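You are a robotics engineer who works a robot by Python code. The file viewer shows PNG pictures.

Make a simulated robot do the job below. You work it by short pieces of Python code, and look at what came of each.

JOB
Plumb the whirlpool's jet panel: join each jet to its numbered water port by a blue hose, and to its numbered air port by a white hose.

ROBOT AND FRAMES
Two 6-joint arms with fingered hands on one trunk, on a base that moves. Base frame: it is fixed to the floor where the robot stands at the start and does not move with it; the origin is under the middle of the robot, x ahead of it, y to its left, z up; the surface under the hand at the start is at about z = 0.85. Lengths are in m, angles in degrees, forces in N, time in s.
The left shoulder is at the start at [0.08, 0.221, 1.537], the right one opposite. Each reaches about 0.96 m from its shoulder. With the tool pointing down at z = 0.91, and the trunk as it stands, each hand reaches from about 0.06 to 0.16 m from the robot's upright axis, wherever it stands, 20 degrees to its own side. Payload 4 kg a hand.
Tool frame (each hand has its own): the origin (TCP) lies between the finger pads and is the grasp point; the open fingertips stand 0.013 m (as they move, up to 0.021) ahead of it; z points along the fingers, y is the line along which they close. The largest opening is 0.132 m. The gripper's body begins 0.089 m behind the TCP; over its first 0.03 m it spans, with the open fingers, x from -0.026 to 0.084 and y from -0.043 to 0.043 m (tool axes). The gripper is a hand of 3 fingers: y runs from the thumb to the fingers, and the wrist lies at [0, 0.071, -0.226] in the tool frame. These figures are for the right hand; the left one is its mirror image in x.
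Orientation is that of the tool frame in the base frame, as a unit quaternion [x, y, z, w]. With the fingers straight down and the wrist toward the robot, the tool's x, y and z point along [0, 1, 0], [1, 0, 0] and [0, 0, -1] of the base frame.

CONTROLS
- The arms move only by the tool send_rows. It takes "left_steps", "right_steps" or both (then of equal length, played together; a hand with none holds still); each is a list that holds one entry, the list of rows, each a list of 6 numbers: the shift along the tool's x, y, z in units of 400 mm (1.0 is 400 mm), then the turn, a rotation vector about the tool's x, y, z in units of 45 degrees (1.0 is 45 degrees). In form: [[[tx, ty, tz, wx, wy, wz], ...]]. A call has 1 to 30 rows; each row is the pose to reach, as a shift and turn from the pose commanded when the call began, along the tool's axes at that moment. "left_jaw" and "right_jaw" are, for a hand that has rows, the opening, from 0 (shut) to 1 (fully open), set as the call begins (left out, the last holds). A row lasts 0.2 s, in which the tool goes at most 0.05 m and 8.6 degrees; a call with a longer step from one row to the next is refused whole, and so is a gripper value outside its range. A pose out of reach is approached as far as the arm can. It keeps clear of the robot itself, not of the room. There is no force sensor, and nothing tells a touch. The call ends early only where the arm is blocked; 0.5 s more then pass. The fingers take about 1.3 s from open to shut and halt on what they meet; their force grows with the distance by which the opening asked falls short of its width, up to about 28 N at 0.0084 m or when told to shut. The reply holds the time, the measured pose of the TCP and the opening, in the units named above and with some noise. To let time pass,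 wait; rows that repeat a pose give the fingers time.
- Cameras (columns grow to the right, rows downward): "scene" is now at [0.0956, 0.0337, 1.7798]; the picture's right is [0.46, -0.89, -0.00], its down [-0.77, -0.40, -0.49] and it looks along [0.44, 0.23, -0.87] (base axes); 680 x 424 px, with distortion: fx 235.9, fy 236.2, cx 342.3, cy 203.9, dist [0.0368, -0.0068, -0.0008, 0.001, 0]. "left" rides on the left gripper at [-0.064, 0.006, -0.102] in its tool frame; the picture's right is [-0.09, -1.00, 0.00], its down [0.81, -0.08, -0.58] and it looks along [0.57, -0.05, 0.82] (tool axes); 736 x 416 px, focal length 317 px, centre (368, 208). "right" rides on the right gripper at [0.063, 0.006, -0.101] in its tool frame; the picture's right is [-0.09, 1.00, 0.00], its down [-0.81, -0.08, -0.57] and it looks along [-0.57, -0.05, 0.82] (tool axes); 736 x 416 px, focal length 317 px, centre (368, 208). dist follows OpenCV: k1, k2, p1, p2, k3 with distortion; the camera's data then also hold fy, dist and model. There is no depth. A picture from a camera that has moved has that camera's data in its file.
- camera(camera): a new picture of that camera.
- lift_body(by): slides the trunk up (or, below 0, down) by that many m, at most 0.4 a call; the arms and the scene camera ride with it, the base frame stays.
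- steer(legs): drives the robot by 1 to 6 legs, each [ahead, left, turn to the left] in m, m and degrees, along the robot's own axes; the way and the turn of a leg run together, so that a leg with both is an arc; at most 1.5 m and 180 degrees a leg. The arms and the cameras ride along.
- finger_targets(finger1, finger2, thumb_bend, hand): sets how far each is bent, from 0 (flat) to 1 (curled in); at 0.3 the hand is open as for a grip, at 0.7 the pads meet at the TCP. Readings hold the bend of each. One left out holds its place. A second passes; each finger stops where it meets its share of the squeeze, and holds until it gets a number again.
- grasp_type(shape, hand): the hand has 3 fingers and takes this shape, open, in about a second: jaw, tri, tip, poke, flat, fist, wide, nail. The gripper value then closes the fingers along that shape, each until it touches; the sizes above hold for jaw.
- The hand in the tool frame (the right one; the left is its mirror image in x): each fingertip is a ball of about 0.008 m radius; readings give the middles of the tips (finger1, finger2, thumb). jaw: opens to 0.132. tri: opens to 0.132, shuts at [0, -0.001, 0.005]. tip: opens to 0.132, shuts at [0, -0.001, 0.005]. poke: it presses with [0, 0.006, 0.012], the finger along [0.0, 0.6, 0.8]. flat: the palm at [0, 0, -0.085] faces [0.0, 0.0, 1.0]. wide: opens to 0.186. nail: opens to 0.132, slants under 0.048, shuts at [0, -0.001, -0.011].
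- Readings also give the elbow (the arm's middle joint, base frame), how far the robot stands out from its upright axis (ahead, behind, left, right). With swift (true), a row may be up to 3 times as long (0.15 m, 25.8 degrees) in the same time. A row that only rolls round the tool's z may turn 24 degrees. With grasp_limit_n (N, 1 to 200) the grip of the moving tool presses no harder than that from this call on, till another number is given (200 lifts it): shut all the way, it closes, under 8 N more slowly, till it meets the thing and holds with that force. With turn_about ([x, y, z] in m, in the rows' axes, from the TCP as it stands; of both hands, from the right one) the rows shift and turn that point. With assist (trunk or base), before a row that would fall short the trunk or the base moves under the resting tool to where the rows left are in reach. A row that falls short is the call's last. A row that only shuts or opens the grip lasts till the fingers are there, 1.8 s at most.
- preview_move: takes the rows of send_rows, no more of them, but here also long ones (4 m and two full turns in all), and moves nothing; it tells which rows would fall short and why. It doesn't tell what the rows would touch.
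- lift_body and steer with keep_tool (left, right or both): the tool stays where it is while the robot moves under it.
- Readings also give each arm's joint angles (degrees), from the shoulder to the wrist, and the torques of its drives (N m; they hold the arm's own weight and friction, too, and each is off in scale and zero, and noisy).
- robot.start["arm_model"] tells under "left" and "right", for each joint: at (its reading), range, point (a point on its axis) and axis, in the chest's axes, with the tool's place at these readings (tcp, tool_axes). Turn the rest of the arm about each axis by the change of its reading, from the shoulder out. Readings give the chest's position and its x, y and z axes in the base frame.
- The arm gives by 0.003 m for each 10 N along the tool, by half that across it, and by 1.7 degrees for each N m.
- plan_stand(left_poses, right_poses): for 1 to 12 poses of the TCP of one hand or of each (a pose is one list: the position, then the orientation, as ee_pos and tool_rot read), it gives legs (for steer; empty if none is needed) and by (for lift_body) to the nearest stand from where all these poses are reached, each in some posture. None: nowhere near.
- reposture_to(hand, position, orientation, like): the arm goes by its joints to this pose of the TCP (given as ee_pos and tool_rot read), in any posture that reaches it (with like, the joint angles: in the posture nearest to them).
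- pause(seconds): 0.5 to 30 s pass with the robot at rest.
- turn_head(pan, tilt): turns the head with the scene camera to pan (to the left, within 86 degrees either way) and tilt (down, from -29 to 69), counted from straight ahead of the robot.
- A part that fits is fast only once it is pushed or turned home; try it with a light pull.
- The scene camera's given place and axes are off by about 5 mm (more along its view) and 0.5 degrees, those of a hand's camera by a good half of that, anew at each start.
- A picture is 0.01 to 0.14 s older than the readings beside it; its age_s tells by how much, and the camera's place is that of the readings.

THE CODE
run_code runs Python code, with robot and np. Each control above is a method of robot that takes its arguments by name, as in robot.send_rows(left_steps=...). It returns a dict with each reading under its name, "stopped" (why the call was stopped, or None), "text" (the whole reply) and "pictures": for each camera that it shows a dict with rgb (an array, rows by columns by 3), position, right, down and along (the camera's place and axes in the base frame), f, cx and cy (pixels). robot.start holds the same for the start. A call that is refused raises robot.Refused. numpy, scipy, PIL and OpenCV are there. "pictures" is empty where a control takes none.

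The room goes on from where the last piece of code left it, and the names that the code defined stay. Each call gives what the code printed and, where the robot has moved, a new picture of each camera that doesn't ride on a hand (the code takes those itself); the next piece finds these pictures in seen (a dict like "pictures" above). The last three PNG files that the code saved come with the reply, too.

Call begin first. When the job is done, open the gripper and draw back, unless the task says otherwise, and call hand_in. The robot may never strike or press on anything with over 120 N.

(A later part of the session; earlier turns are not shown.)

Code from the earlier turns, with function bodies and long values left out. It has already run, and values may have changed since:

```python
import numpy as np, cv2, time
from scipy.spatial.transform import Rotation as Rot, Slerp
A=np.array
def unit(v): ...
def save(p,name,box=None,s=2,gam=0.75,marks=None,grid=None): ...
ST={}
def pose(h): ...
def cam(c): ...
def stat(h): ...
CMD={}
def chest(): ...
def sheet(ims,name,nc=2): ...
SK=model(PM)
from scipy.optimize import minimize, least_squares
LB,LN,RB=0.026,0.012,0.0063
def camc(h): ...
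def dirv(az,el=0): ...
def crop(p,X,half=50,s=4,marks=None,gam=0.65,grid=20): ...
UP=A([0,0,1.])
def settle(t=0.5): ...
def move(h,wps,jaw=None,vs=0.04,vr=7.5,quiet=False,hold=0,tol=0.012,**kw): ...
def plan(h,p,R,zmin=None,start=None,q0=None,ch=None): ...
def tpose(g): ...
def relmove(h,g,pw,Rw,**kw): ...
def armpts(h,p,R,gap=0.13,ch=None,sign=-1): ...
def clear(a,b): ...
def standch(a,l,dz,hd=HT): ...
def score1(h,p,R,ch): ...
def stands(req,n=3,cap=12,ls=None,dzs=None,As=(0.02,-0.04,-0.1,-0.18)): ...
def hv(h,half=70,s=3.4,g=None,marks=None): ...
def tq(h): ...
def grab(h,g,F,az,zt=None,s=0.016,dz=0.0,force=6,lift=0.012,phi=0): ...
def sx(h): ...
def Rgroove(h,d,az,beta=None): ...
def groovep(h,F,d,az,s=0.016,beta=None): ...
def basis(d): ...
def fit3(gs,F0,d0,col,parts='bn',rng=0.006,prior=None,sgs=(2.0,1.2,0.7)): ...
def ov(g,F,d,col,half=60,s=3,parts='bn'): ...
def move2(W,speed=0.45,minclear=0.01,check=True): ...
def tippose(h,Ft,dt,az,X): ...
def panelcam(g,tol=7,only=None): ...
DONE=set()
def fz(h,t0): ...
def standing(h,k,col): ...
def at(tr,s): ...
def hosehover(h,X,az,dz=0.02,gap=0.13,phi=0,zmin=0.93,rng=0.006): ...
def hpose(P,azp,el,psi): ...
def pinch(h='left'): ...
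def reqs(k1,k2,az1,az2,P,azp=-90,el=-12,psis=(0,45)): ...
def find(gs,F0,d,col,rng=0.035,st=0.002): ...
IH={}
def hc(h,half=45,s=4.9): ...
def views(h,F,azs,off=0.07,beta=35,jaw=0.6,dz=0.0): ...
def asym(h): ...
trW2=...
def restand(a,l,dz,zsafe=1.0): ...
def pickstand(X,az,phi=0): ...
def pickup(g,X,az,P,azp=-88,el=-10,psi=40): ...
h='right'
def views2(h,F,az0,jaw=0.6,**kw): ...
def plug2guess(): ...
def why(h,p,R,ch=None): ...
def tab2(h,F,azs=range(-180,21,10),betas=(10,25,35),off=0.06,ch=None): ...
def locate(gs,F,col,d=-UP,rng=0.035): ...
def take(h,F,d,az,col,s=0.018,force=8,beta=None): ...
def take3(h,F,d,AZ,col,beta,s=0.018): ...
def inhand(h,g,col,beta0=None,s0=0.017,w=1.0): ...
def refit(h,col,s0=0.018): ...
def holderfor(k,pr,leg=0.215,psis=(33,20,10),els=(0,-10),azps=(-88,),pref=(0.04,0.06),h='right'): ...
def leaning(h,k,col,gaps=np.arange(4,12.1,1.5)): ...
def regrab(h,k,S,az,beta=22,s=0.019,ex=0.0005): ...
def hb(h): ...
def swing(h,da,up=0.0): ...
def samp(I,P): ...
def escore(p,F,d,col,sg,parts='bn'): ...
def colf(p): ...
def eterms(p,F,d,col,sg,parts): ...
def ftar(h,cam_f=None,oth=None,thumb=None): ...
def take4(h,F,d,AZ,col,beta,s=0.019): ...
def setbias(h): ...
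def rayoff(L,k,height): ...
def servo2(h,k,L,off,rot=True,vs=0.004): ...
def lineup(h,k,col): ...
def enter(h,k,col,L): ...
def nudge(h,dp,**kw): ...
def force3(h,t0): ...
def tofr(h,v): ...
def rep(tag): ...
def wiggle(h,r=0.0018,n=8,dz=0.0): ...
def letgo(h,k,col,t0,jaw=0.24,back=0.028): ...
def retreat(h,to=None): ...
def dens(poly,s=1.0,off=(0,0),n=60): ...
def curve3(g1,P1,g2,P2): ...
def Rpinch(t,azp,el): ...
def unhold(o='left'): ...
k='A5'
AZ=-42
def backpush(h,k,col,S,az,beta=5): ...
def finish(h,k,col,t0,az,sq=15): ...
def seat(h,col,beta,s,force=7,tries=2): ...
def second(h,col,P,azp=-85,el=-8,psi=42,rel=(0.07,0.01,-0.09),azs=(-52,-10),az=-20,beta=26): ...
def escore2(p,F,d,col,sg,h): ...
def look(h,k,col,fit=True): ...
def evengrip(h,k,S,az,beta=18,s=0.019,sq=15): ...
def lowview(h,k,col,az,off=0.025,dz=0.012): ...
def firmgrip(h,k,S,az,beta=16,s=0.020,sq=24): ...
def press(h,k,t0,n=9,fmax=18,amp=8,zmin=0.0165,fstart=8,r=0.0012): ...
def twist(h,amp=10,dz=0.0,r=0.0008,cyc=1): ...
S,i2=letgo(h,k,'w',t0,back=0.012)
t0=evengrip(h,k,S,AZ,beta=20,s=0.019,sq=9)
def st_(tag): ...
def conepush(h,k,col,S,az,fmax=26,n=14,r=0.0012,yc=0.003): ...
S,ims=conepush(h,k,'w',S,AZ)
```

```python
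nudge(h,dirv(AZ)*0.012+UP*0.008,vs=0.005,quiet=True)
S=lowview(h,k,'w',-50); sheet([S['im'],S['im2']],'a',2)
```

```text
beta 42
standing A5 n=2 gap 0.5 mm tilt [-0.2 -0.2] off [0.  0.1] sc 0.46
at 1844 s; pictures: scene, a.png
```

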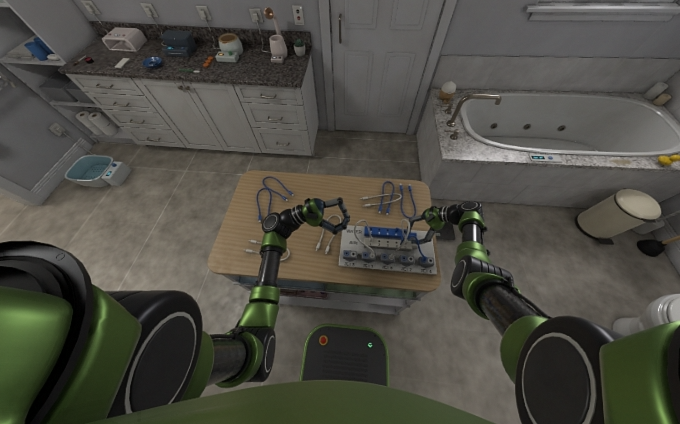

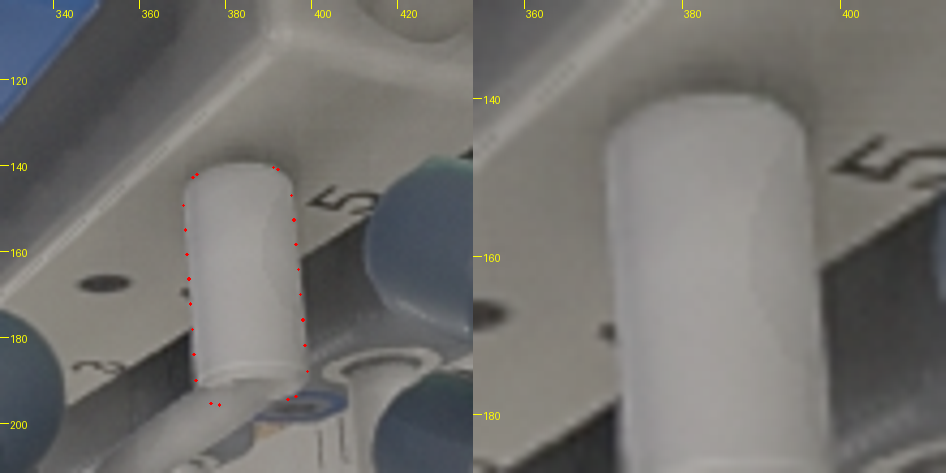

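```python
DONE.add('A5')
def letgo(h,k,col,t0,jaw=0.22,back=0.015):
    f=fz(h,t0)
    if f>9: nudge(h,[0,0,(f-8)*0.00042],vs=0.003,quiet=True)
    move(h,CMD[h],jaw=jaw,hold=4,quiet=True,grasp_limit_n=200,tol=0.022); settle(); i1=hc(h)
    e=CMD[h][1].apply([sx(h),0,0]); e[2]=0; e=unit(e)
    nudge(h,e*back*0.6+UP*(back*0.8+0.003),vs=0.008,quiet=True); settle()
    S=standing(h,k,col); return S,[i1,S['im']]
p0,R0=CMD[h]; move2({h:[(p0+A([0.02,-0.025,0.06]),R0),(A([0.58,-0.25,1.12]),Rgroove(h,-UP,-40,25))]},speed=0.7)
X,az=at(trW2,0.108); print(X,az)
rq=reqs('J4w','A4',-35,-42,SK['J4w']+A([-0.02,0.06,0.22]),el=-5,psis=(20,40))
print(stands(rq,n=3,cap=15,As=(0.02,-0.03,-0.08),dzs=[-0.054,-0.005,0.044])); st=pickstand(X,az)
save(cam('scene'),'s',box=(220,160,460,290),s=5.5,grid=20)
```

```text
[0.5512 0.2037 0.854 ] -8.468648979453153
[(np.float64(14.522512609290725), 18, -0.03, np.float64(-0.1), 0.044), (np.float64(14.522512609290725), 17, -0.08, np.float64(-0.05), 0.044), (np.float64(14.272512609290725), 20, -0.08, np.float64(-0.1), 0.044)]
[[17.0, -0.03, -0.05, -0.005], [17.0, 0.02, -0.05, 0.044], [19.0, -0.03, -0.0, -0.054]]
at 1847 s; pictures: scene, s.png
```

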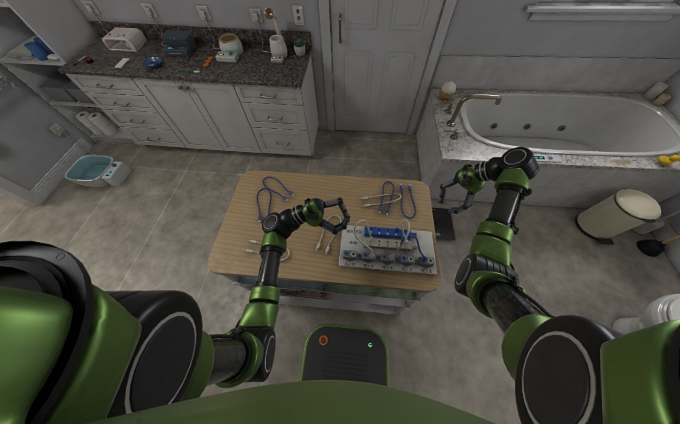

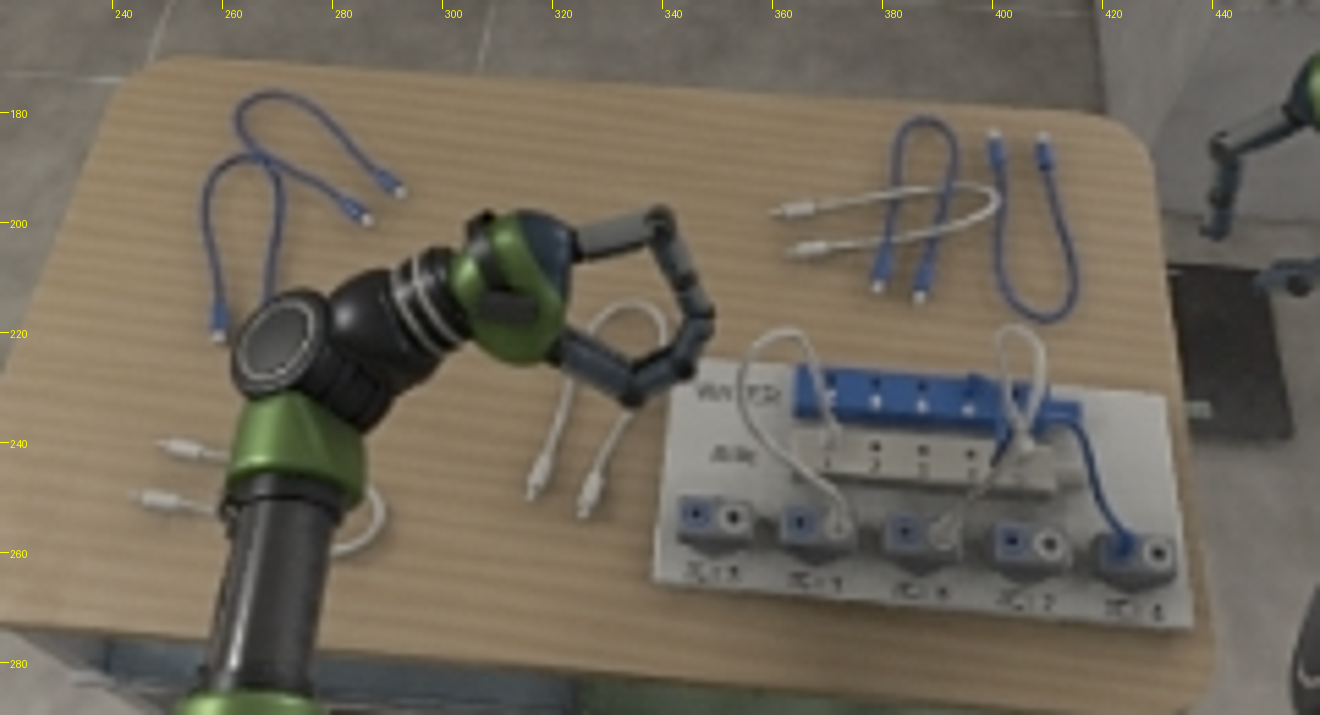

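```python
OBST=(A([[0.46,-0.16,0.98],[0.47,0.03,1.0],[0.49,-0.14,1.02]]),A([0.06,0.06,0.06]))
restand(-0.03,-0.005,-0.054,zsafe=1.03)
g,X,az,im=hosehover('left',X,az,rng=0.008); sheet([im],'a',1); print(X,az); stat('left')
```

```text
stand [-0.03  -0.005 -0.054  7.2  ]
ridge off 1.8 mm az -8 sc 0.37
[0.5515 0.2054 0.854 ] -8.468648979453153
left p [0.5502 0.2062 0.8662] x [ 0.99 -0.15 -0.01] z [-0.01 -0.04 -1.  ] gap 0.0173 q [-15.9, 23.4, 0.0, 63.3, -37.8, -87.5, -88.0] t 1867.1
at 1867 s; pictures: scene, a.png
```

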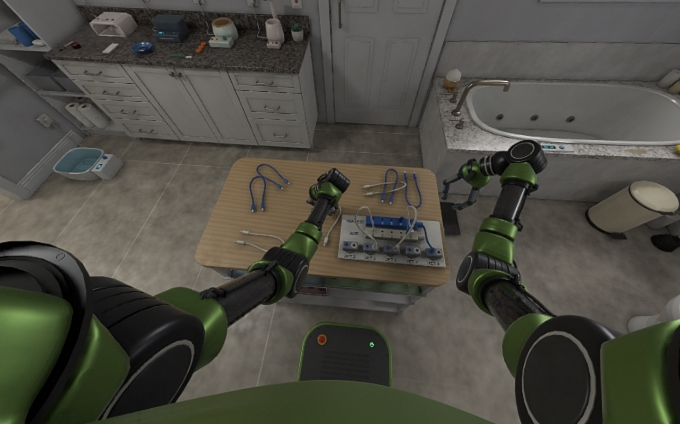

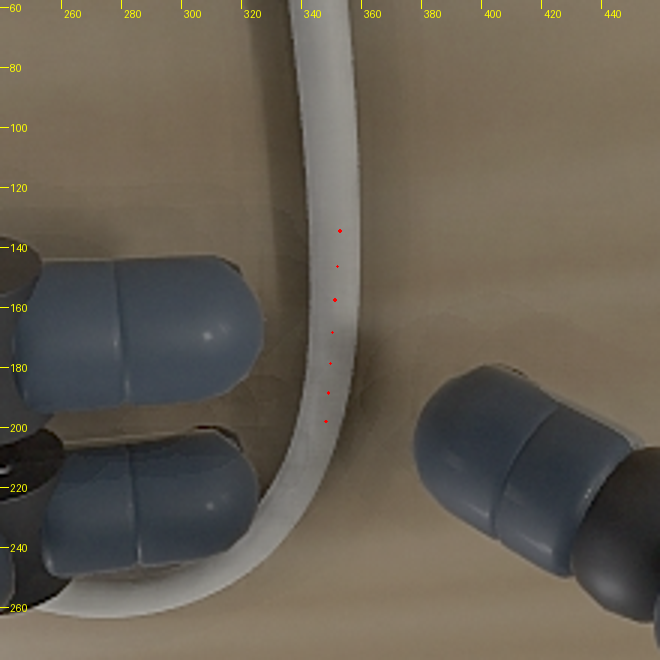

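```python
ims=grab('left',g,X,az,s=0,force=8,lift=0.035)
p1,R1=A([0.55,0.29,1.07]),CMD['left'][1]*Rot.from_euler('y',25,degrees=True); print(R1.apply([0,0,1]),why('left',p1,R1))
move2({'left':(p1,R1)},speed=0.3); settle(); ims.append(hv('left'))
p,R=hpose([0.56,0.27,1.12],-88,-10,35); sc,w,mm,mj,q,kk=plan('left',p,R); print(round(mm),round(mj),q.round(0),kk,len(w),[x[1].apply([-1,0,0]).round(1).tolist() for x in w[::6]])
if mm>1 and mj<20: move('left',w,vs=0.014,vr=5,quiet=True); settle(); ims.append(hv('left'))
sheet([i.resize((340,340)) for i in ims],'a',4)
```

```text
touch dtq [-2.  -1.8] lag [0.6 2.7 1.9]
tips [[-0.0122, 0.0071, -0.0093], [0.0124, 0.0054, -0.0096], [0.0006, -0.0101, -0.012]] 0.0
[ 0.4165 -0.0993 -0.9037]   246 
12 3 [ 22.  31.  51. 112. -96. 122.] 2 44 [[-0.9, 0.0, -0.5], [-0.7, -0.5, -0.4], [-0.4, -0.9, -0.0], [-0.0, -0.9, 0.5], [0.5, -0.5, 0.7], [0.8, 0.0, 0.6], [0.9, 0.3, 0.0], [0.8, 0.2, -0.5]]
at 1902 s; pictures: scene, a.png
```

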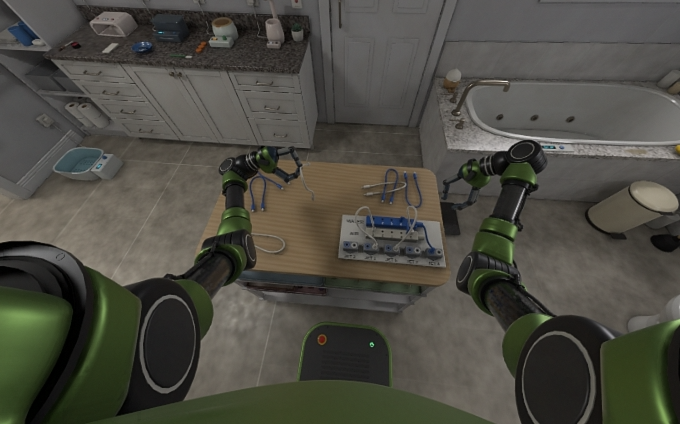

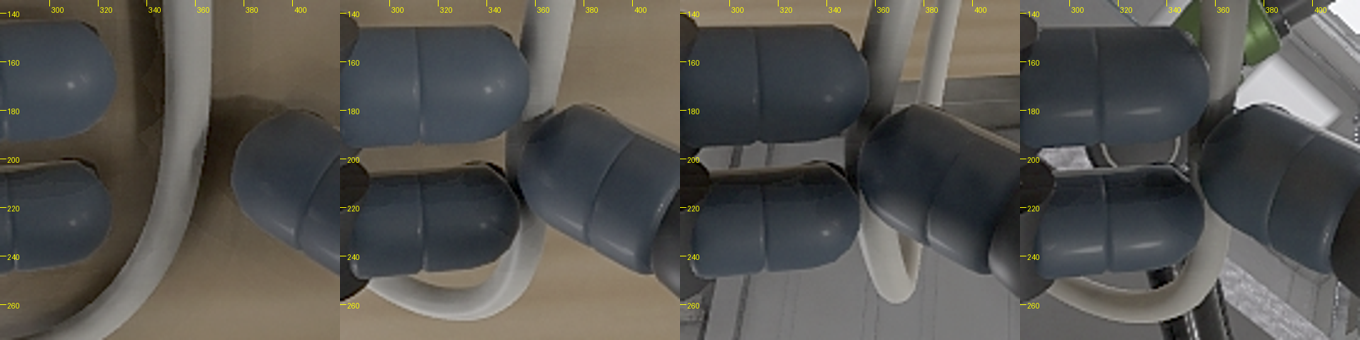

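```python
def first(h,col,P,via=None,azp=-88,el=0,psi=33,rel=(-0.018,-0.008,-0.18),azs=(-5,-52),az=-42,beta=28,s=0.019,dg=(0.1,0.1,-1)):
    move2({'left':[hpose(v,azp,el-5,psi) for v in (via or [])]+[hpose(P,azp,el,psi)]},speed=0.45); settle(1.0); Fg=pinch()+A(rel)
    gs=views(h,Fg,list(azs),off=0.06,beta=28)
    F,d,ims=locate(gs,Fg,col,d=unit(dg),rng=0.04); print(F-pinch())
    o='left'; pr=groovep(h,F,d,az,beta=beta); cl=clear(armpts(o,*CMD[o],0.0),armpts(h,*pr,0.04)); m=score1(h,*pr,chest()); print('clear %.3f margin %.0f'%(cl,m))
    if min(escore(g_,F,d,col,.7) for g_ in gs)>0.35 and cl>0.01 and m>3: ims+=take4(h,F,d,az,col,beta,s=s)
    sheet([i.resize((440,440)) for i in ims],'a',3); return F,d,gs
move2({h:(A([0.58,-0.28,1.10]),CMD[h][1]),'left':hpose([0.53,0.27,1.19],-88,-10,35)},speed=0.5)
restand(-0.03,-0.10,0.044); SEAT=[0.695,0.70]
F,d,gs=first(h,'w',[0.46,-0.255,1.21],via=[[0.48,0.05,1.29],[0.46,-0.24,1.29]],az=-48)
```

```text
stand [-0.027 -0.093  0.042  7.8  ]
view az -25 beta 18 margin 6
view az -52 beta 28 margin 16
locate [ 0.4354 -0.2659  1.0281] [ 0.0161  0.1704 -0.9852] [np.float64(0.62), np.float64(0.29)]
[-0.0246 -0.0109 -0.1819]
clear 0.036 margin 19
at 1925 s; pictures: scene, a.png
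```

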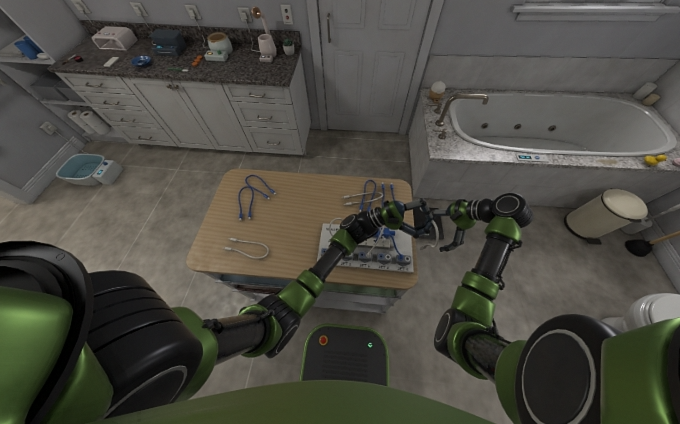

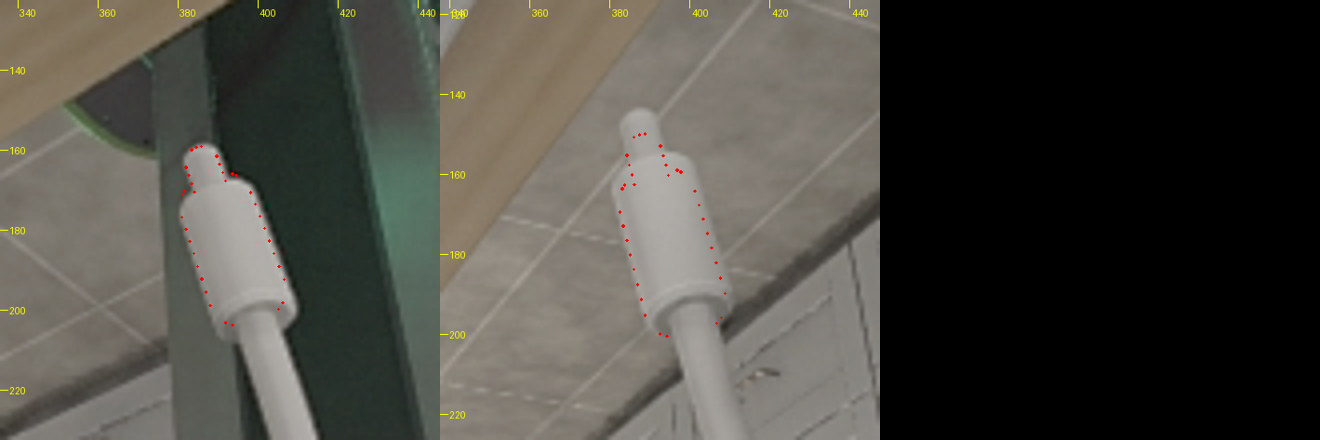

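```python
tab2(h,F,azs=range(-90,11,10),betas=(15,28))
gs2=views(h,F,[-65,-25],off=0.05,beta=28)
F,d,ims=locate(gs2,F,'w',d=d,rng=0.025); sheet(ims+[ov(g_,F,d,'w',55,4.3) for g_ in gs],'a',4)
```

```text
az     -90   -80   -70   -60   -50   -40   -30   -20   -10     0    10  
b15     -17    77   157   227   176   136    86    46    06   -46   -96 
b28      27    97   157   196   156   106    66    16   -26   -66  -116 
view az -65 beta 28 margin 18
view az -30 beta 28 margin 6
locate [ 0.4484 -0.2816  1.0377] [ 0.0583  0.1275 -0.9901] [np.float64(0.44), np.float64(0.54)]
at 1929 s; pictures: scene, a.png
```

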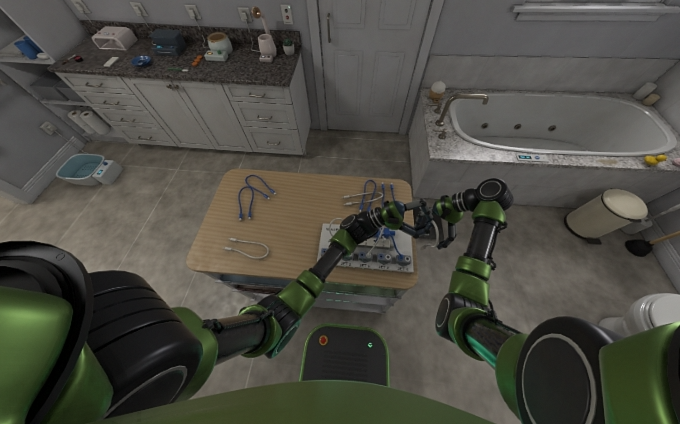

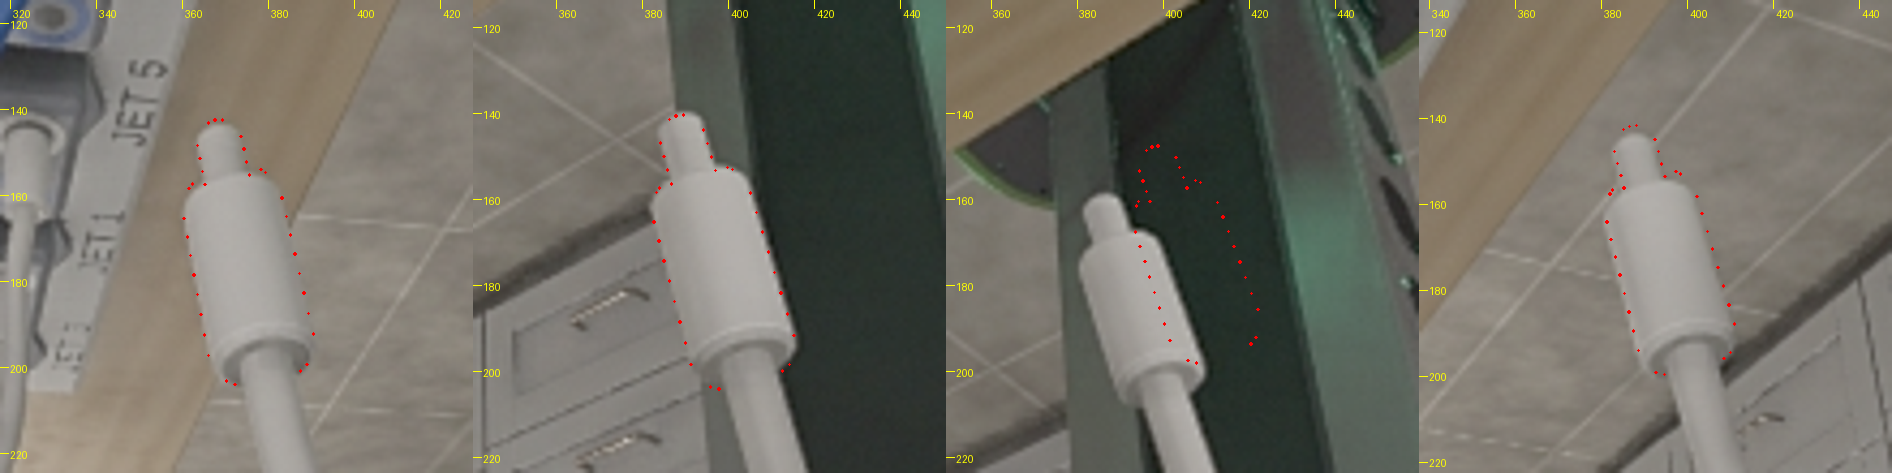

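```python
ims=take4(h,F,d,-52,'w',28)
def carry1(h,k,col,AZ,pref=(-0.03,0.06),leg=0.21,azps=(-88,),side=(0,0,0)):
    pr=tippose(h,*IH[h],AZ,SK[k]+UP*0.02); pl=holderfor(k,pr,leg=leg,pref=pref,azps=azps); side=A(side)
    move2({h:[(pr[0]+UP*0.09+side,pr[1]),(pr[0]+UP*0.025+side,pr[1]),pr],'left':[(pl[0]+UP*0.08+side,pl[1]),(pl[0]+UP*0.02+side,pl[1]),pl]},speed=0.45); settle(0.7)
    return lineup(h,k,col)
k='J4w'; AZ=-45
if IH[h][0][2]>0.018 and abs(asym(h))<0.006 and ST['right_fingertips'][2][1]<-0.007:
    L,i2=carry1(h,k,'w',AZ,side=(0,-0.012,0)); ims+=i2; save(L['gp'],'b',s=1.2)
sheet([i.resize((440,440)) for i in ims],'a',3)
```

```text
take: shift [ 0.1 -0.7 -0.7] depth diff 1.4 sc 0.40
seat: s 19.8 y -2.9 beta 29 sc 0.44
[[0.0114, 0.0091, 0.0044], [-0.0122, 0.0091, 0.006], [0.0002, -0.0113, 0.0022]] asym 0.0
inhand Ft [ 8.   0.1 22.2] beta 24.1 s 19.5 sc 0.41
holder [ -0.04    0.06    0.197  20.      0.    -88.     25.205   0.07 ]
J4w n=7 tip [-0.7  1.4 25.5] tilt [0.4 1.3] beta 23.5 Ft [ 7.7  0.1 22. ] sc 0.44
J4w n=4 tip [0.2 1.9 7.4] tilt [-1.   1.3] beta 22.1 Ft [ 7.2  0.1 22.1] sc 0.49
asym 1.3
at 1951 s; pictures: scene, b.png, a.png
```

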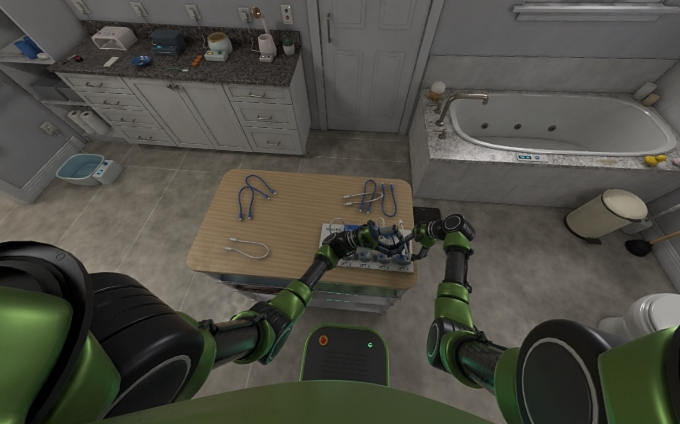

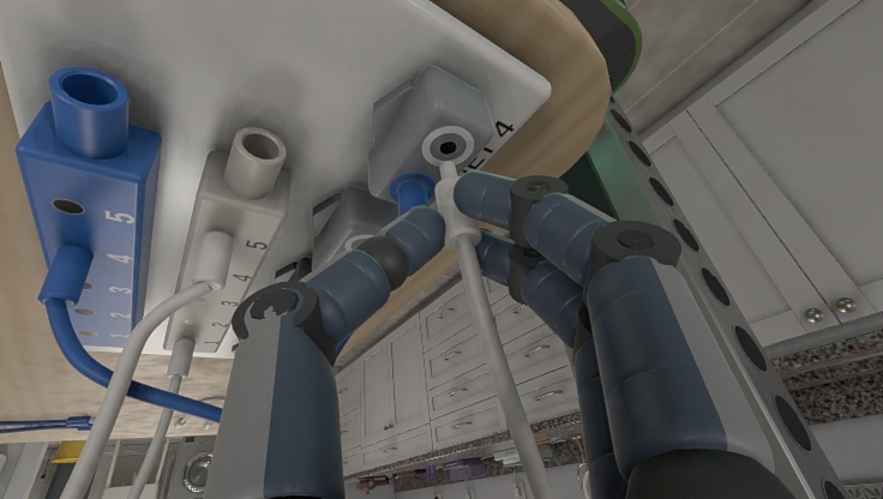

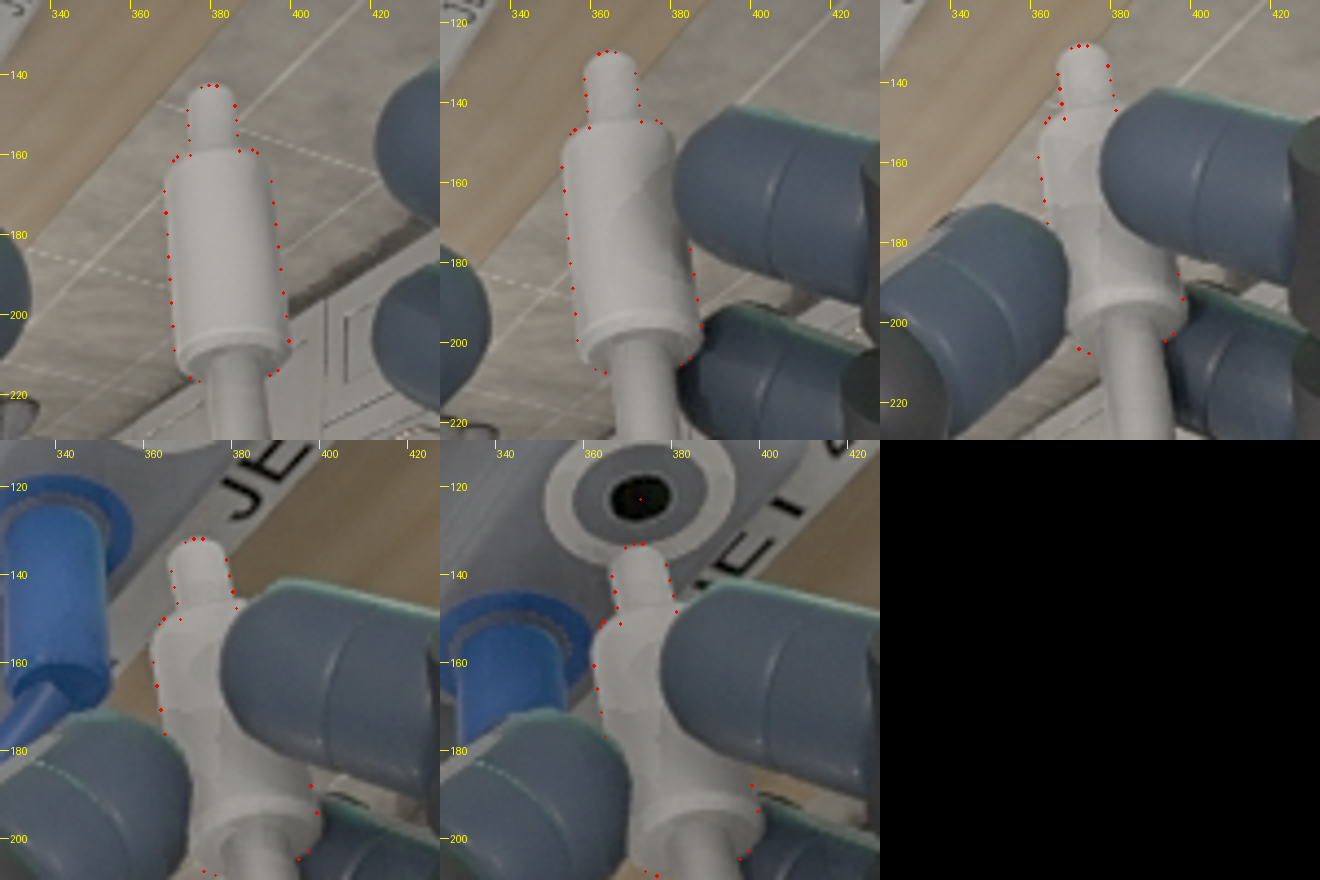

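```python
t0,ims=enter(h,k,'w',L); sheet([i.resize((330,330)) for i in ims],'a',5); print(asym(h))
```

```text
J4w n=2* tip [ 1.1 -2.5  2.7] tilt [-1.4  3.3] beta 20.1 Ft [ 6.6 -0.1 22.3] sc 0.40
J4w n=3* tip [ 0.8 -0.8  1.2] tilt [-1.5  3.3] beta 20.1 Ft [ 6.6 -0.1 22.3] sc 0.00
forces [-0.   0.3  2.8  4.2]
0.0013000000000000008
at 1963 s; pictures: scene, a.png
```

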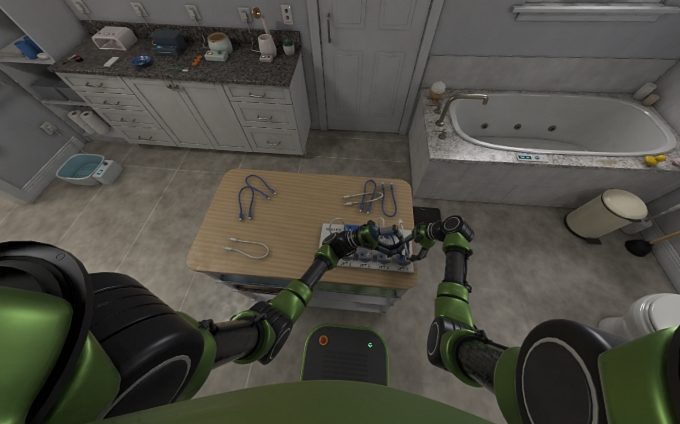

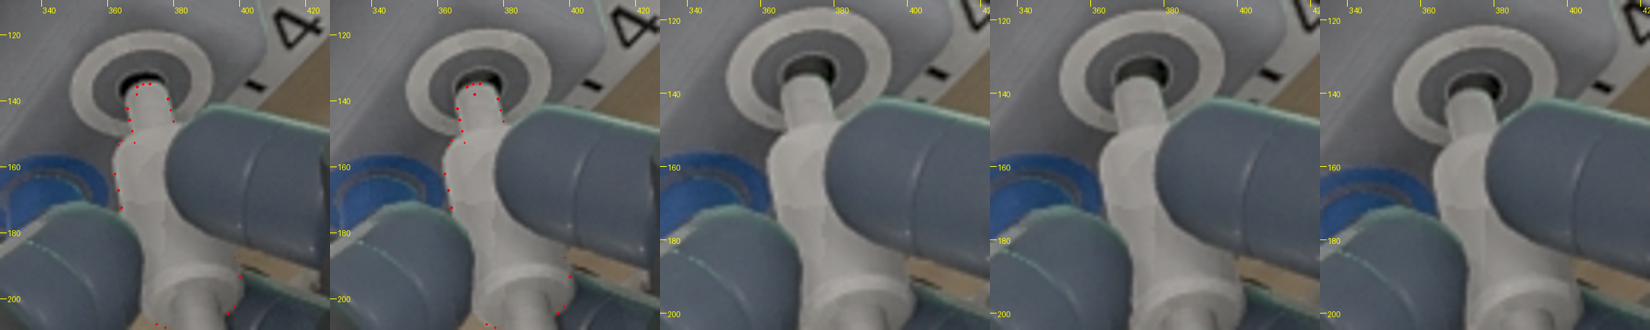

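```python
def slide(h,t0,de,dy=0.0,up=0.0013,down=0.0035):
    R=CMD[h][1]; e=R.apply([sx(h),0,0]); e[2]=0; e=unit(e); y=R.apply([0,1,0]); y[2]=0; y=unit(y); ims=[]; fs=[]
    nudge(h,[0,0,up],vs=0.002,quiet=True); nudge(h,e*de+y*dy,vs=0.001,quiet=True); settle(); fs.append(fz(h,t0)); ims.append(hc(h,35,4.7))
    for i in range(2):
        nudge(h,[0,0,-down/2],vs=0.001,quiet=True); settle(); fs.append(fz(h,t0)); ims.append(hc(h,35,4.7))
    print('forces',np.round(fs,1),'asym %.1f'%(asym(h)*1000)); return ims
ims=slide(h,t0,0.0022,0.0005); sheet(ims,'a',3)
```

```text
forces [0.9 1.8 2.2] asym 2.1
at 1974 s; pictures: scene, a.png
```

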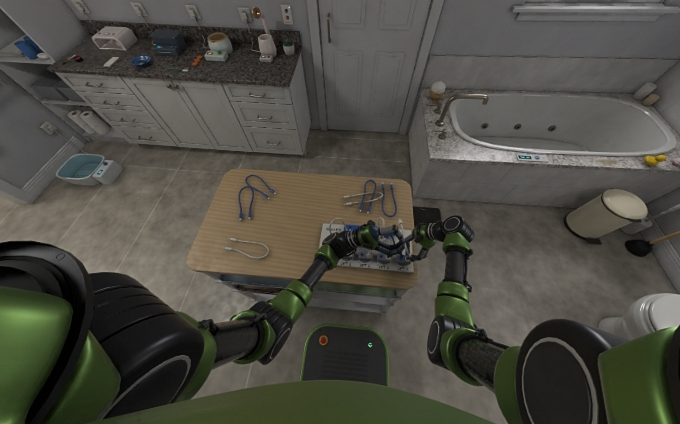

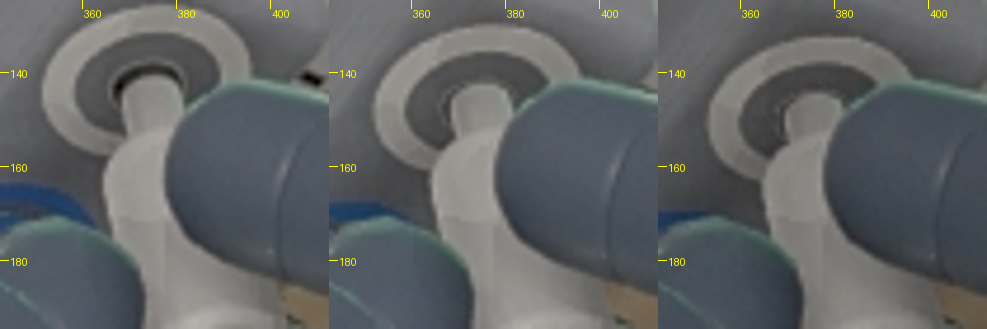

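```python
def press(h,k,t0,n=9,fmax=18,amp=8,zmin=0.0155,fstart=6,r=0.0011,maxlat=0.003):
    log=[]; ims=[]; f=fz(h,t0); tot=np.zeros(3)
    for i in range(n):
        if f>fstart: twist(h,amp,-0.0025,r=r)
        else: nudge(h,[0,0,-0.0025],vs=0.002,quiet=True); settle()
        f=fz(h,t0); F3=force3(h,t0); z=pose(h)[0][2]-SK[k][2]; log.append('%.0f(%.0f,%.0f)z%.0f'%(f,*tofr(h,F3)[:2],z*1000)); ims.append(hc(h,45,3.67))
        if f>fmax or z<zmin: break
        lat=F3*[1,1,0]; m=np.linalg.norm(lat)
        if m>2.2:
            dv=lat/m*min(0.001,0.0003*m)
            if np.linalg.norm(tot+dv)<maxlat: tot+=dv; nudge(h,dv,vs=0.002,quiet=True)
    print(' '.join(log),ST[h+'_fingertips']); return ims
def finish(h,k,col,t0,az,sq=14):
    move(h,CMD[h],jaw=0,hold=3,grasp_limit_n=sq,quiet=True); settle()
    ims=press(h,k,t0)[-3:]; S,i2=letgo(h,k,col,t0); ims+=i2
    if 1.2<S['gap']<7.5 and S['sc']>0.38:
        t0=evengrip(h,k,S,az); ims+=press(h,k,t0,fmax=19 if S['gap']>3.6 else 9)[-1:]; S,i2=letgo(h,k,col,t0); ims+=i2
    sheet([i.resize((330,330)) for i in ims],'a',4); return S
def standing(h,k,col):
    g=camc(h); gp,o,e=panelcam(g)
    def un(x):
        d=unit([x[1]*.02,x[2]*.02,-1]); return SK[k]+A([x[3],x[4],0])/1000-d*x[0]/1000,d
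    wl=0.03 if len(o)>=3 else 0.008
    def f(x,sg):
        F,d=un(x); return -escore(gp,F,d,col,sg,'b')+wl*(x[3]**2+x[4]**2)+0.0006*(x[1]**2+x[2]**2)
    x=min([A([gp_,a,b,0,0.]) for gp_ in np.arange(-1,11,1.) for a in(-3,0,3) for b in(-3,0,3)],key=lambda x:f(x,1.5))
    for sg in(1.2,.7):
        r=minimize(f,x,args=(sg,),method='Nelder-Mead',options=dict(initial_simplex=np.vstack([x,x+np.diag([.6,2,2,.3,.3])]),xatol=.05,fatol=2e-4)); x=r.x
    F,d=un(x); print('standing',k,'n=%d'%len(o),'gap %.1f mm'%x[0],'tilt',np.degrees(d[:2]).round(1),'off',x[3:].round(1),'sc %.2f'%-r.fun)
    return dict(gp=gp,F=F,d=d,gap=x[0],sc=-r.fun,im=ov(gp,F,d,col,55,4.3,'b'))
S=finish(h,k,'w',t0,AZ)
```

```text
5(1,0)z23 9(1,-1)z23 8(-0,-1)z21 11(-1,-1)z19 14(-1,-0)z19 17(-3,-2)z19 17(-3,-2)z16 16(-4,0)z14 [[0.0121, 0.0075, 0.0044], [-0.012, 0.007, 0.0041], [0.0001, -0.0071, 0.0009]]
standing J4w n=1 gap 6.1 mm tilt [ 0.6 -0. ] off [-0.4 -0.3] sc 0.49
grip [[0.0118, 0.0059, 0.0052], [-0.012, 0.0144, 0.0058], [-0.0002, -0.011, 0.0044]] asym -8.5
grip [[0.0122, 0.0088, 0.0045], [-0.012, 0.0112, 0.0054], [0.0004, -0.01, 0.0044]] asym -2.4
grip [[0.0116, 0.0089, 0.005], [-0.0121, 0.0102, 0.0058], [0.0004, -0.0102, 0.0039]] asym -1.3
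4(-0,0)z28 7(0,0)z26 10(1,-0)z24 11(2,-2)z22 8(1,2)z20 12(2,-0)z18 15(0,-2)z16 16(-0,-3)z15 [[0.0123, 0.0097, 0.0049], [-0.0121, 0.0039, 0.0041], [-0.0003, -0.0086, 0.0028]]
standing J4w n=3 gap -0.4 mm tilt [0.2 0.6] off [-0.3 -0.3] sc 0.49
at 2055 s; pictures: scene, a.png
```

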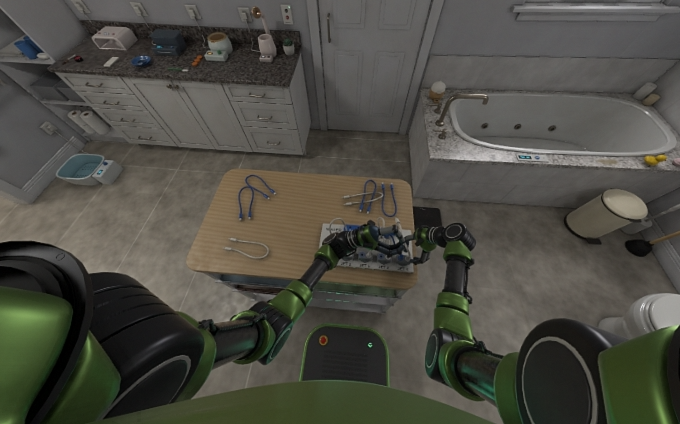

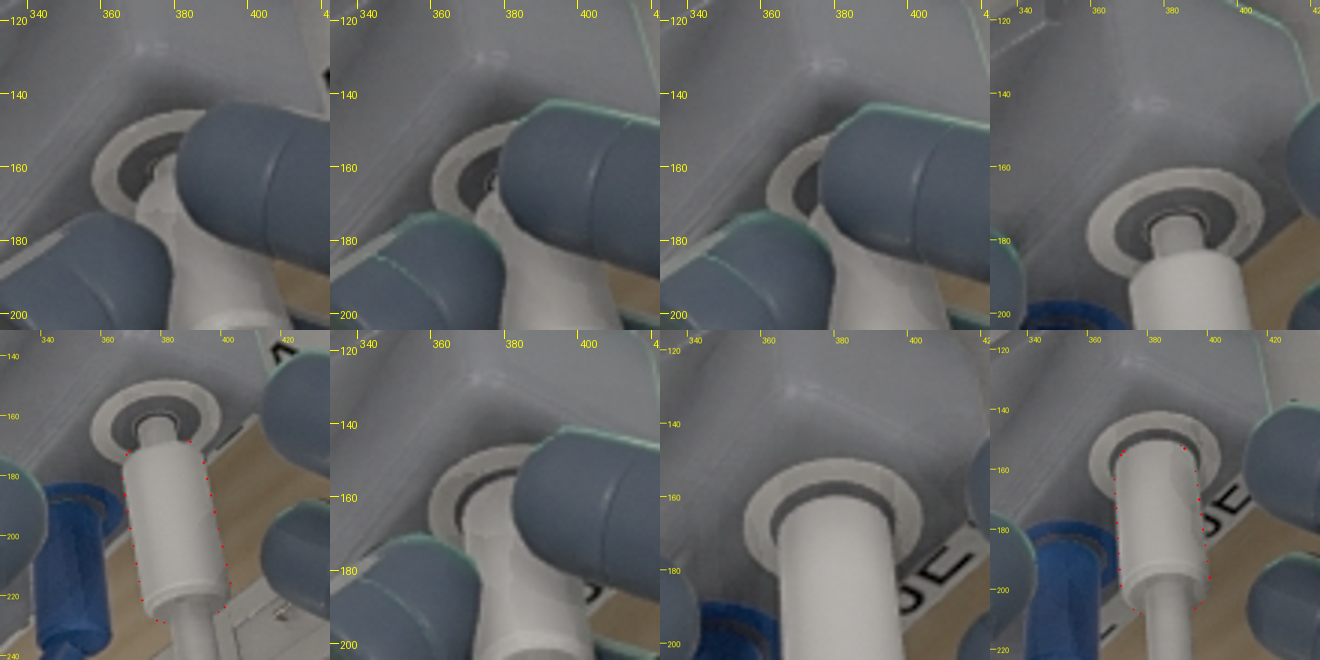

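```python
DONE.add('J4w'); retreat(h)
tab2(h,SK['A4'],azs=range(-70,41,10),betas=(10,20),off=0)
for st_ in[(-0.03,0,0.044),(-0.08,0.05,-0.005),(-0.03,0.1,-0.005)]: print(st_); tab2(h,SK['A4'],azs=range(-70,41,10),betas=(15,),off=0,ch=standch(*st_))
SEAT=[0.695,0.70]
F,d,gs=second(h,'w',[0.44,-0.255,1.125],azs=(-65,-25),az=-35); save(gs[0],'b',s=1.3)
```

```text
az     -70   -60   -50   -40   -30   -20   -10     0    10    20    30    40  
b10     -67    87   227   31e   33e   35e   38e   336   286   236   186   146 
b20      27   157   267   35e   38e   37r   30r   23r   16r   11r    6r    2r 
(-0.03, 0, 0.044)
az     -70   -60   -50   -40   -30   -20   -10     0    10    20    30    40  
b15     157   277   30e   33e   35e   346   296   246   196   156   116    86 
(-0.08, 0.05, -0.005)
az     -70   -60   -50   -40   -30   -20   -10     0    10    20    30    40  
b15     177   287   377   386   336   276   226   186   136   106    66    36 
(-0.03, 0.1, -0.005)
az     -70   -60   -50   -40   -30   -20   -10     0    10    20    30    40  
b15     257   30e   32e   316   266   206   156   106    66    26   -16   -56 
view az -65 beta 28 margin 15
view az -25 beta 28 margin 9
locate [ 0.4912 -0.2121  1.023 ] [-0.1074  0.1456 -0.9835] [np.float64(0.36), np.float64(0.36)]
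[ 0.0512  0.0429 -0.102 ]
clear 0.024
take: shift [-0.2  4.8  2.6] depth diff 6.1 sc 0.30
seat: s 26.5 y -7.1 beta 25 sc 0.30
seat: s 24.9 y -5.9 beta 25 sc 0.30
[[0.0125, 0.0025, 0.0059], [-0.0119, 0.0028, 0.0063], [0.0002, -0.0045, 0.0041]] asym -0.3
inhand Ft [ 4.5  3.7 25.8] beta 10.4 s 21.8 sc 0.34
at 2084 s; pictures: scene, a.png, b.png
```

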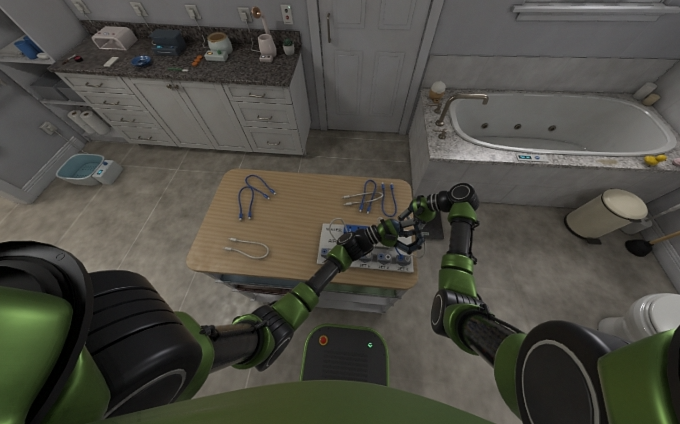

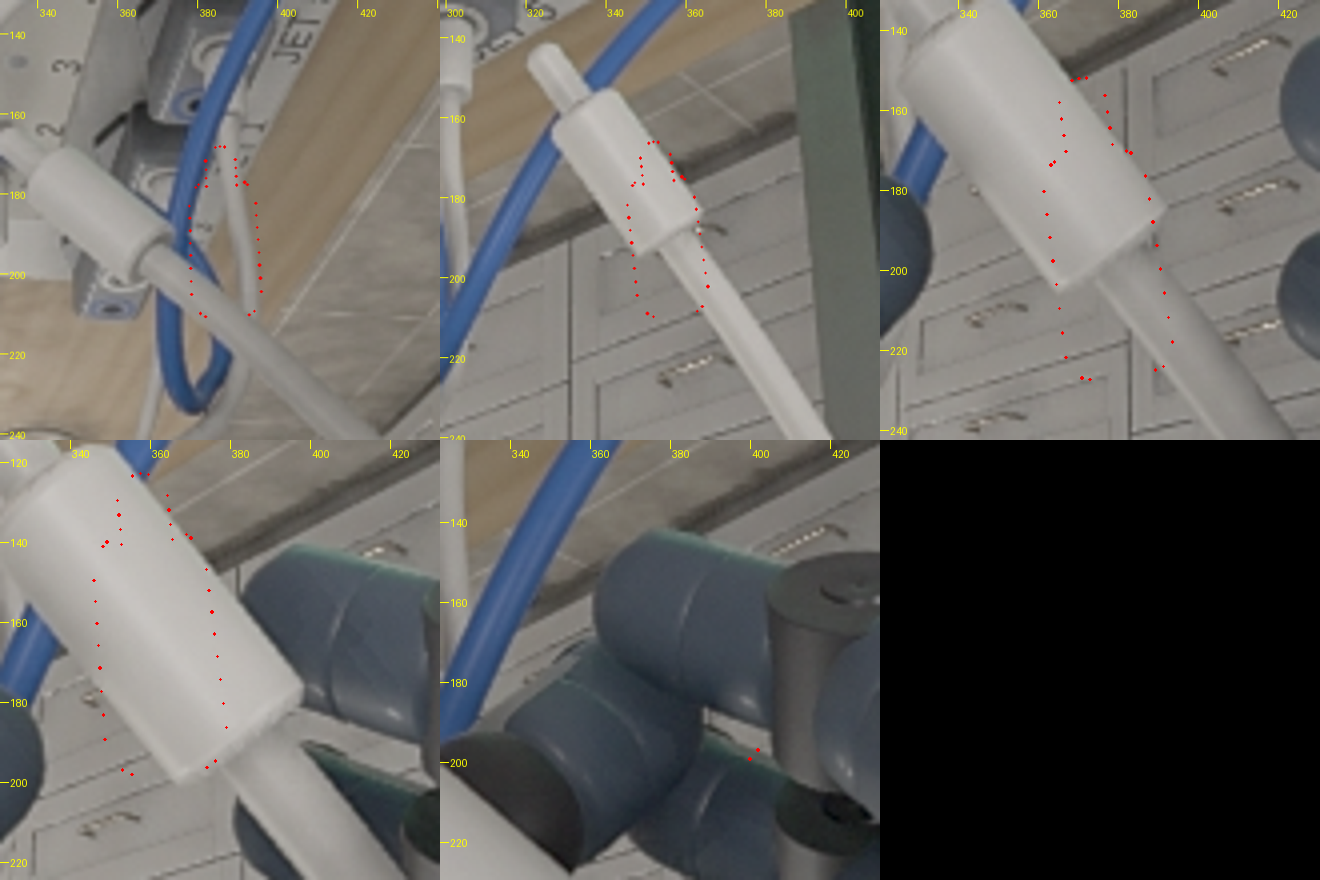

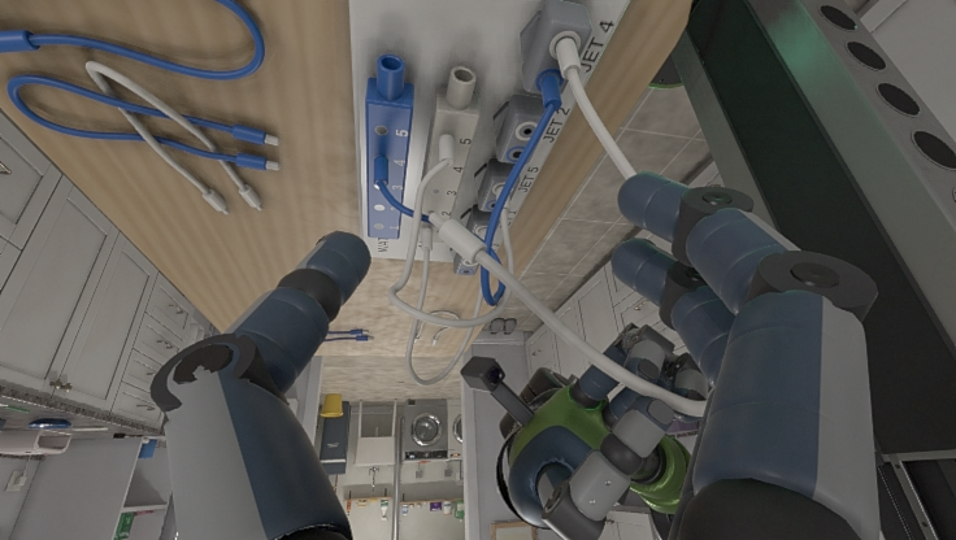

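```python
def locate(gs,F,col,d=-UP,rng=0.035,alt=()):
    C=[]
    for d0 in (d,)+tuple(alt):
        d0=unit(d0); F1,sc=find(gs,A(F),d0,col,rng,st=0.0025); C.append((sc,F1,d0))
    C.sort(key=lambda c:-c[0]); best=None
    for sc,F1,d0 in C[:2]:
        a,b=basis(d0)
        for dd in(d0,unit(d0+.2*a),unit(d0-.2*a),unit(d0+.2*b),unit(d0-.2*b)):
            r=fit3(gs,F1-d0*0.007+dd*0.007,dd,col,rng=0,sgs=(2.0,1.2,.7))
            if best is None or r[2]>best[2]: best=r
    F,d,sc=best; print('locate',F,d,[round(escore(g,F,d,col,.7,'bn'),2) for g in gs])
    return F,d,[ov(g,F,d,col,55,4.3) for g in gs]
move(h,CMD[h],jaw=0.5,hold=5,quiet=True,grasp_limit_n=200)
ims=[crop(camc(h),(368,208),200,1.2)]
nudge(h,dirv(-35)*0.07+UP*0.01,vs=0.008,quiet=True); settle(); ims.append(crop(camc(h),(368,208),200,1.2)); sheet(ims,'a',2)
for azp in(-70,-85,-100): print(azp,[(ps,el,why('left',*hpose([0.45,-0.255,1.125],azp,el,ps))) for ps in(50,60,70) for el in(0,-10)])
```

```text
-70 [(50, 0, ' -115 '), (50, -10, '  -25 '), (60, 0, ' -145 '), (60, -10, ' -125 '), (70, 0, '  -75 '), (70, -10, '   05 ')]
-85 [(50, 0, '  16i '), (50, -10, '  16i '), (60, 0, '  15i '), (60, -10, '  16i '), (70, 0, '  15i '), (70, -10, '  14s ')]
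-100 [(50, 0, '  21i '), (50, -10, '  21i '), (60, 0, '  20i '), (60, -10, '  21i '), (70, 0, '  20i '), (70, -10, '  20i ')]
at 2091 s; pictures: scene, a.png
```

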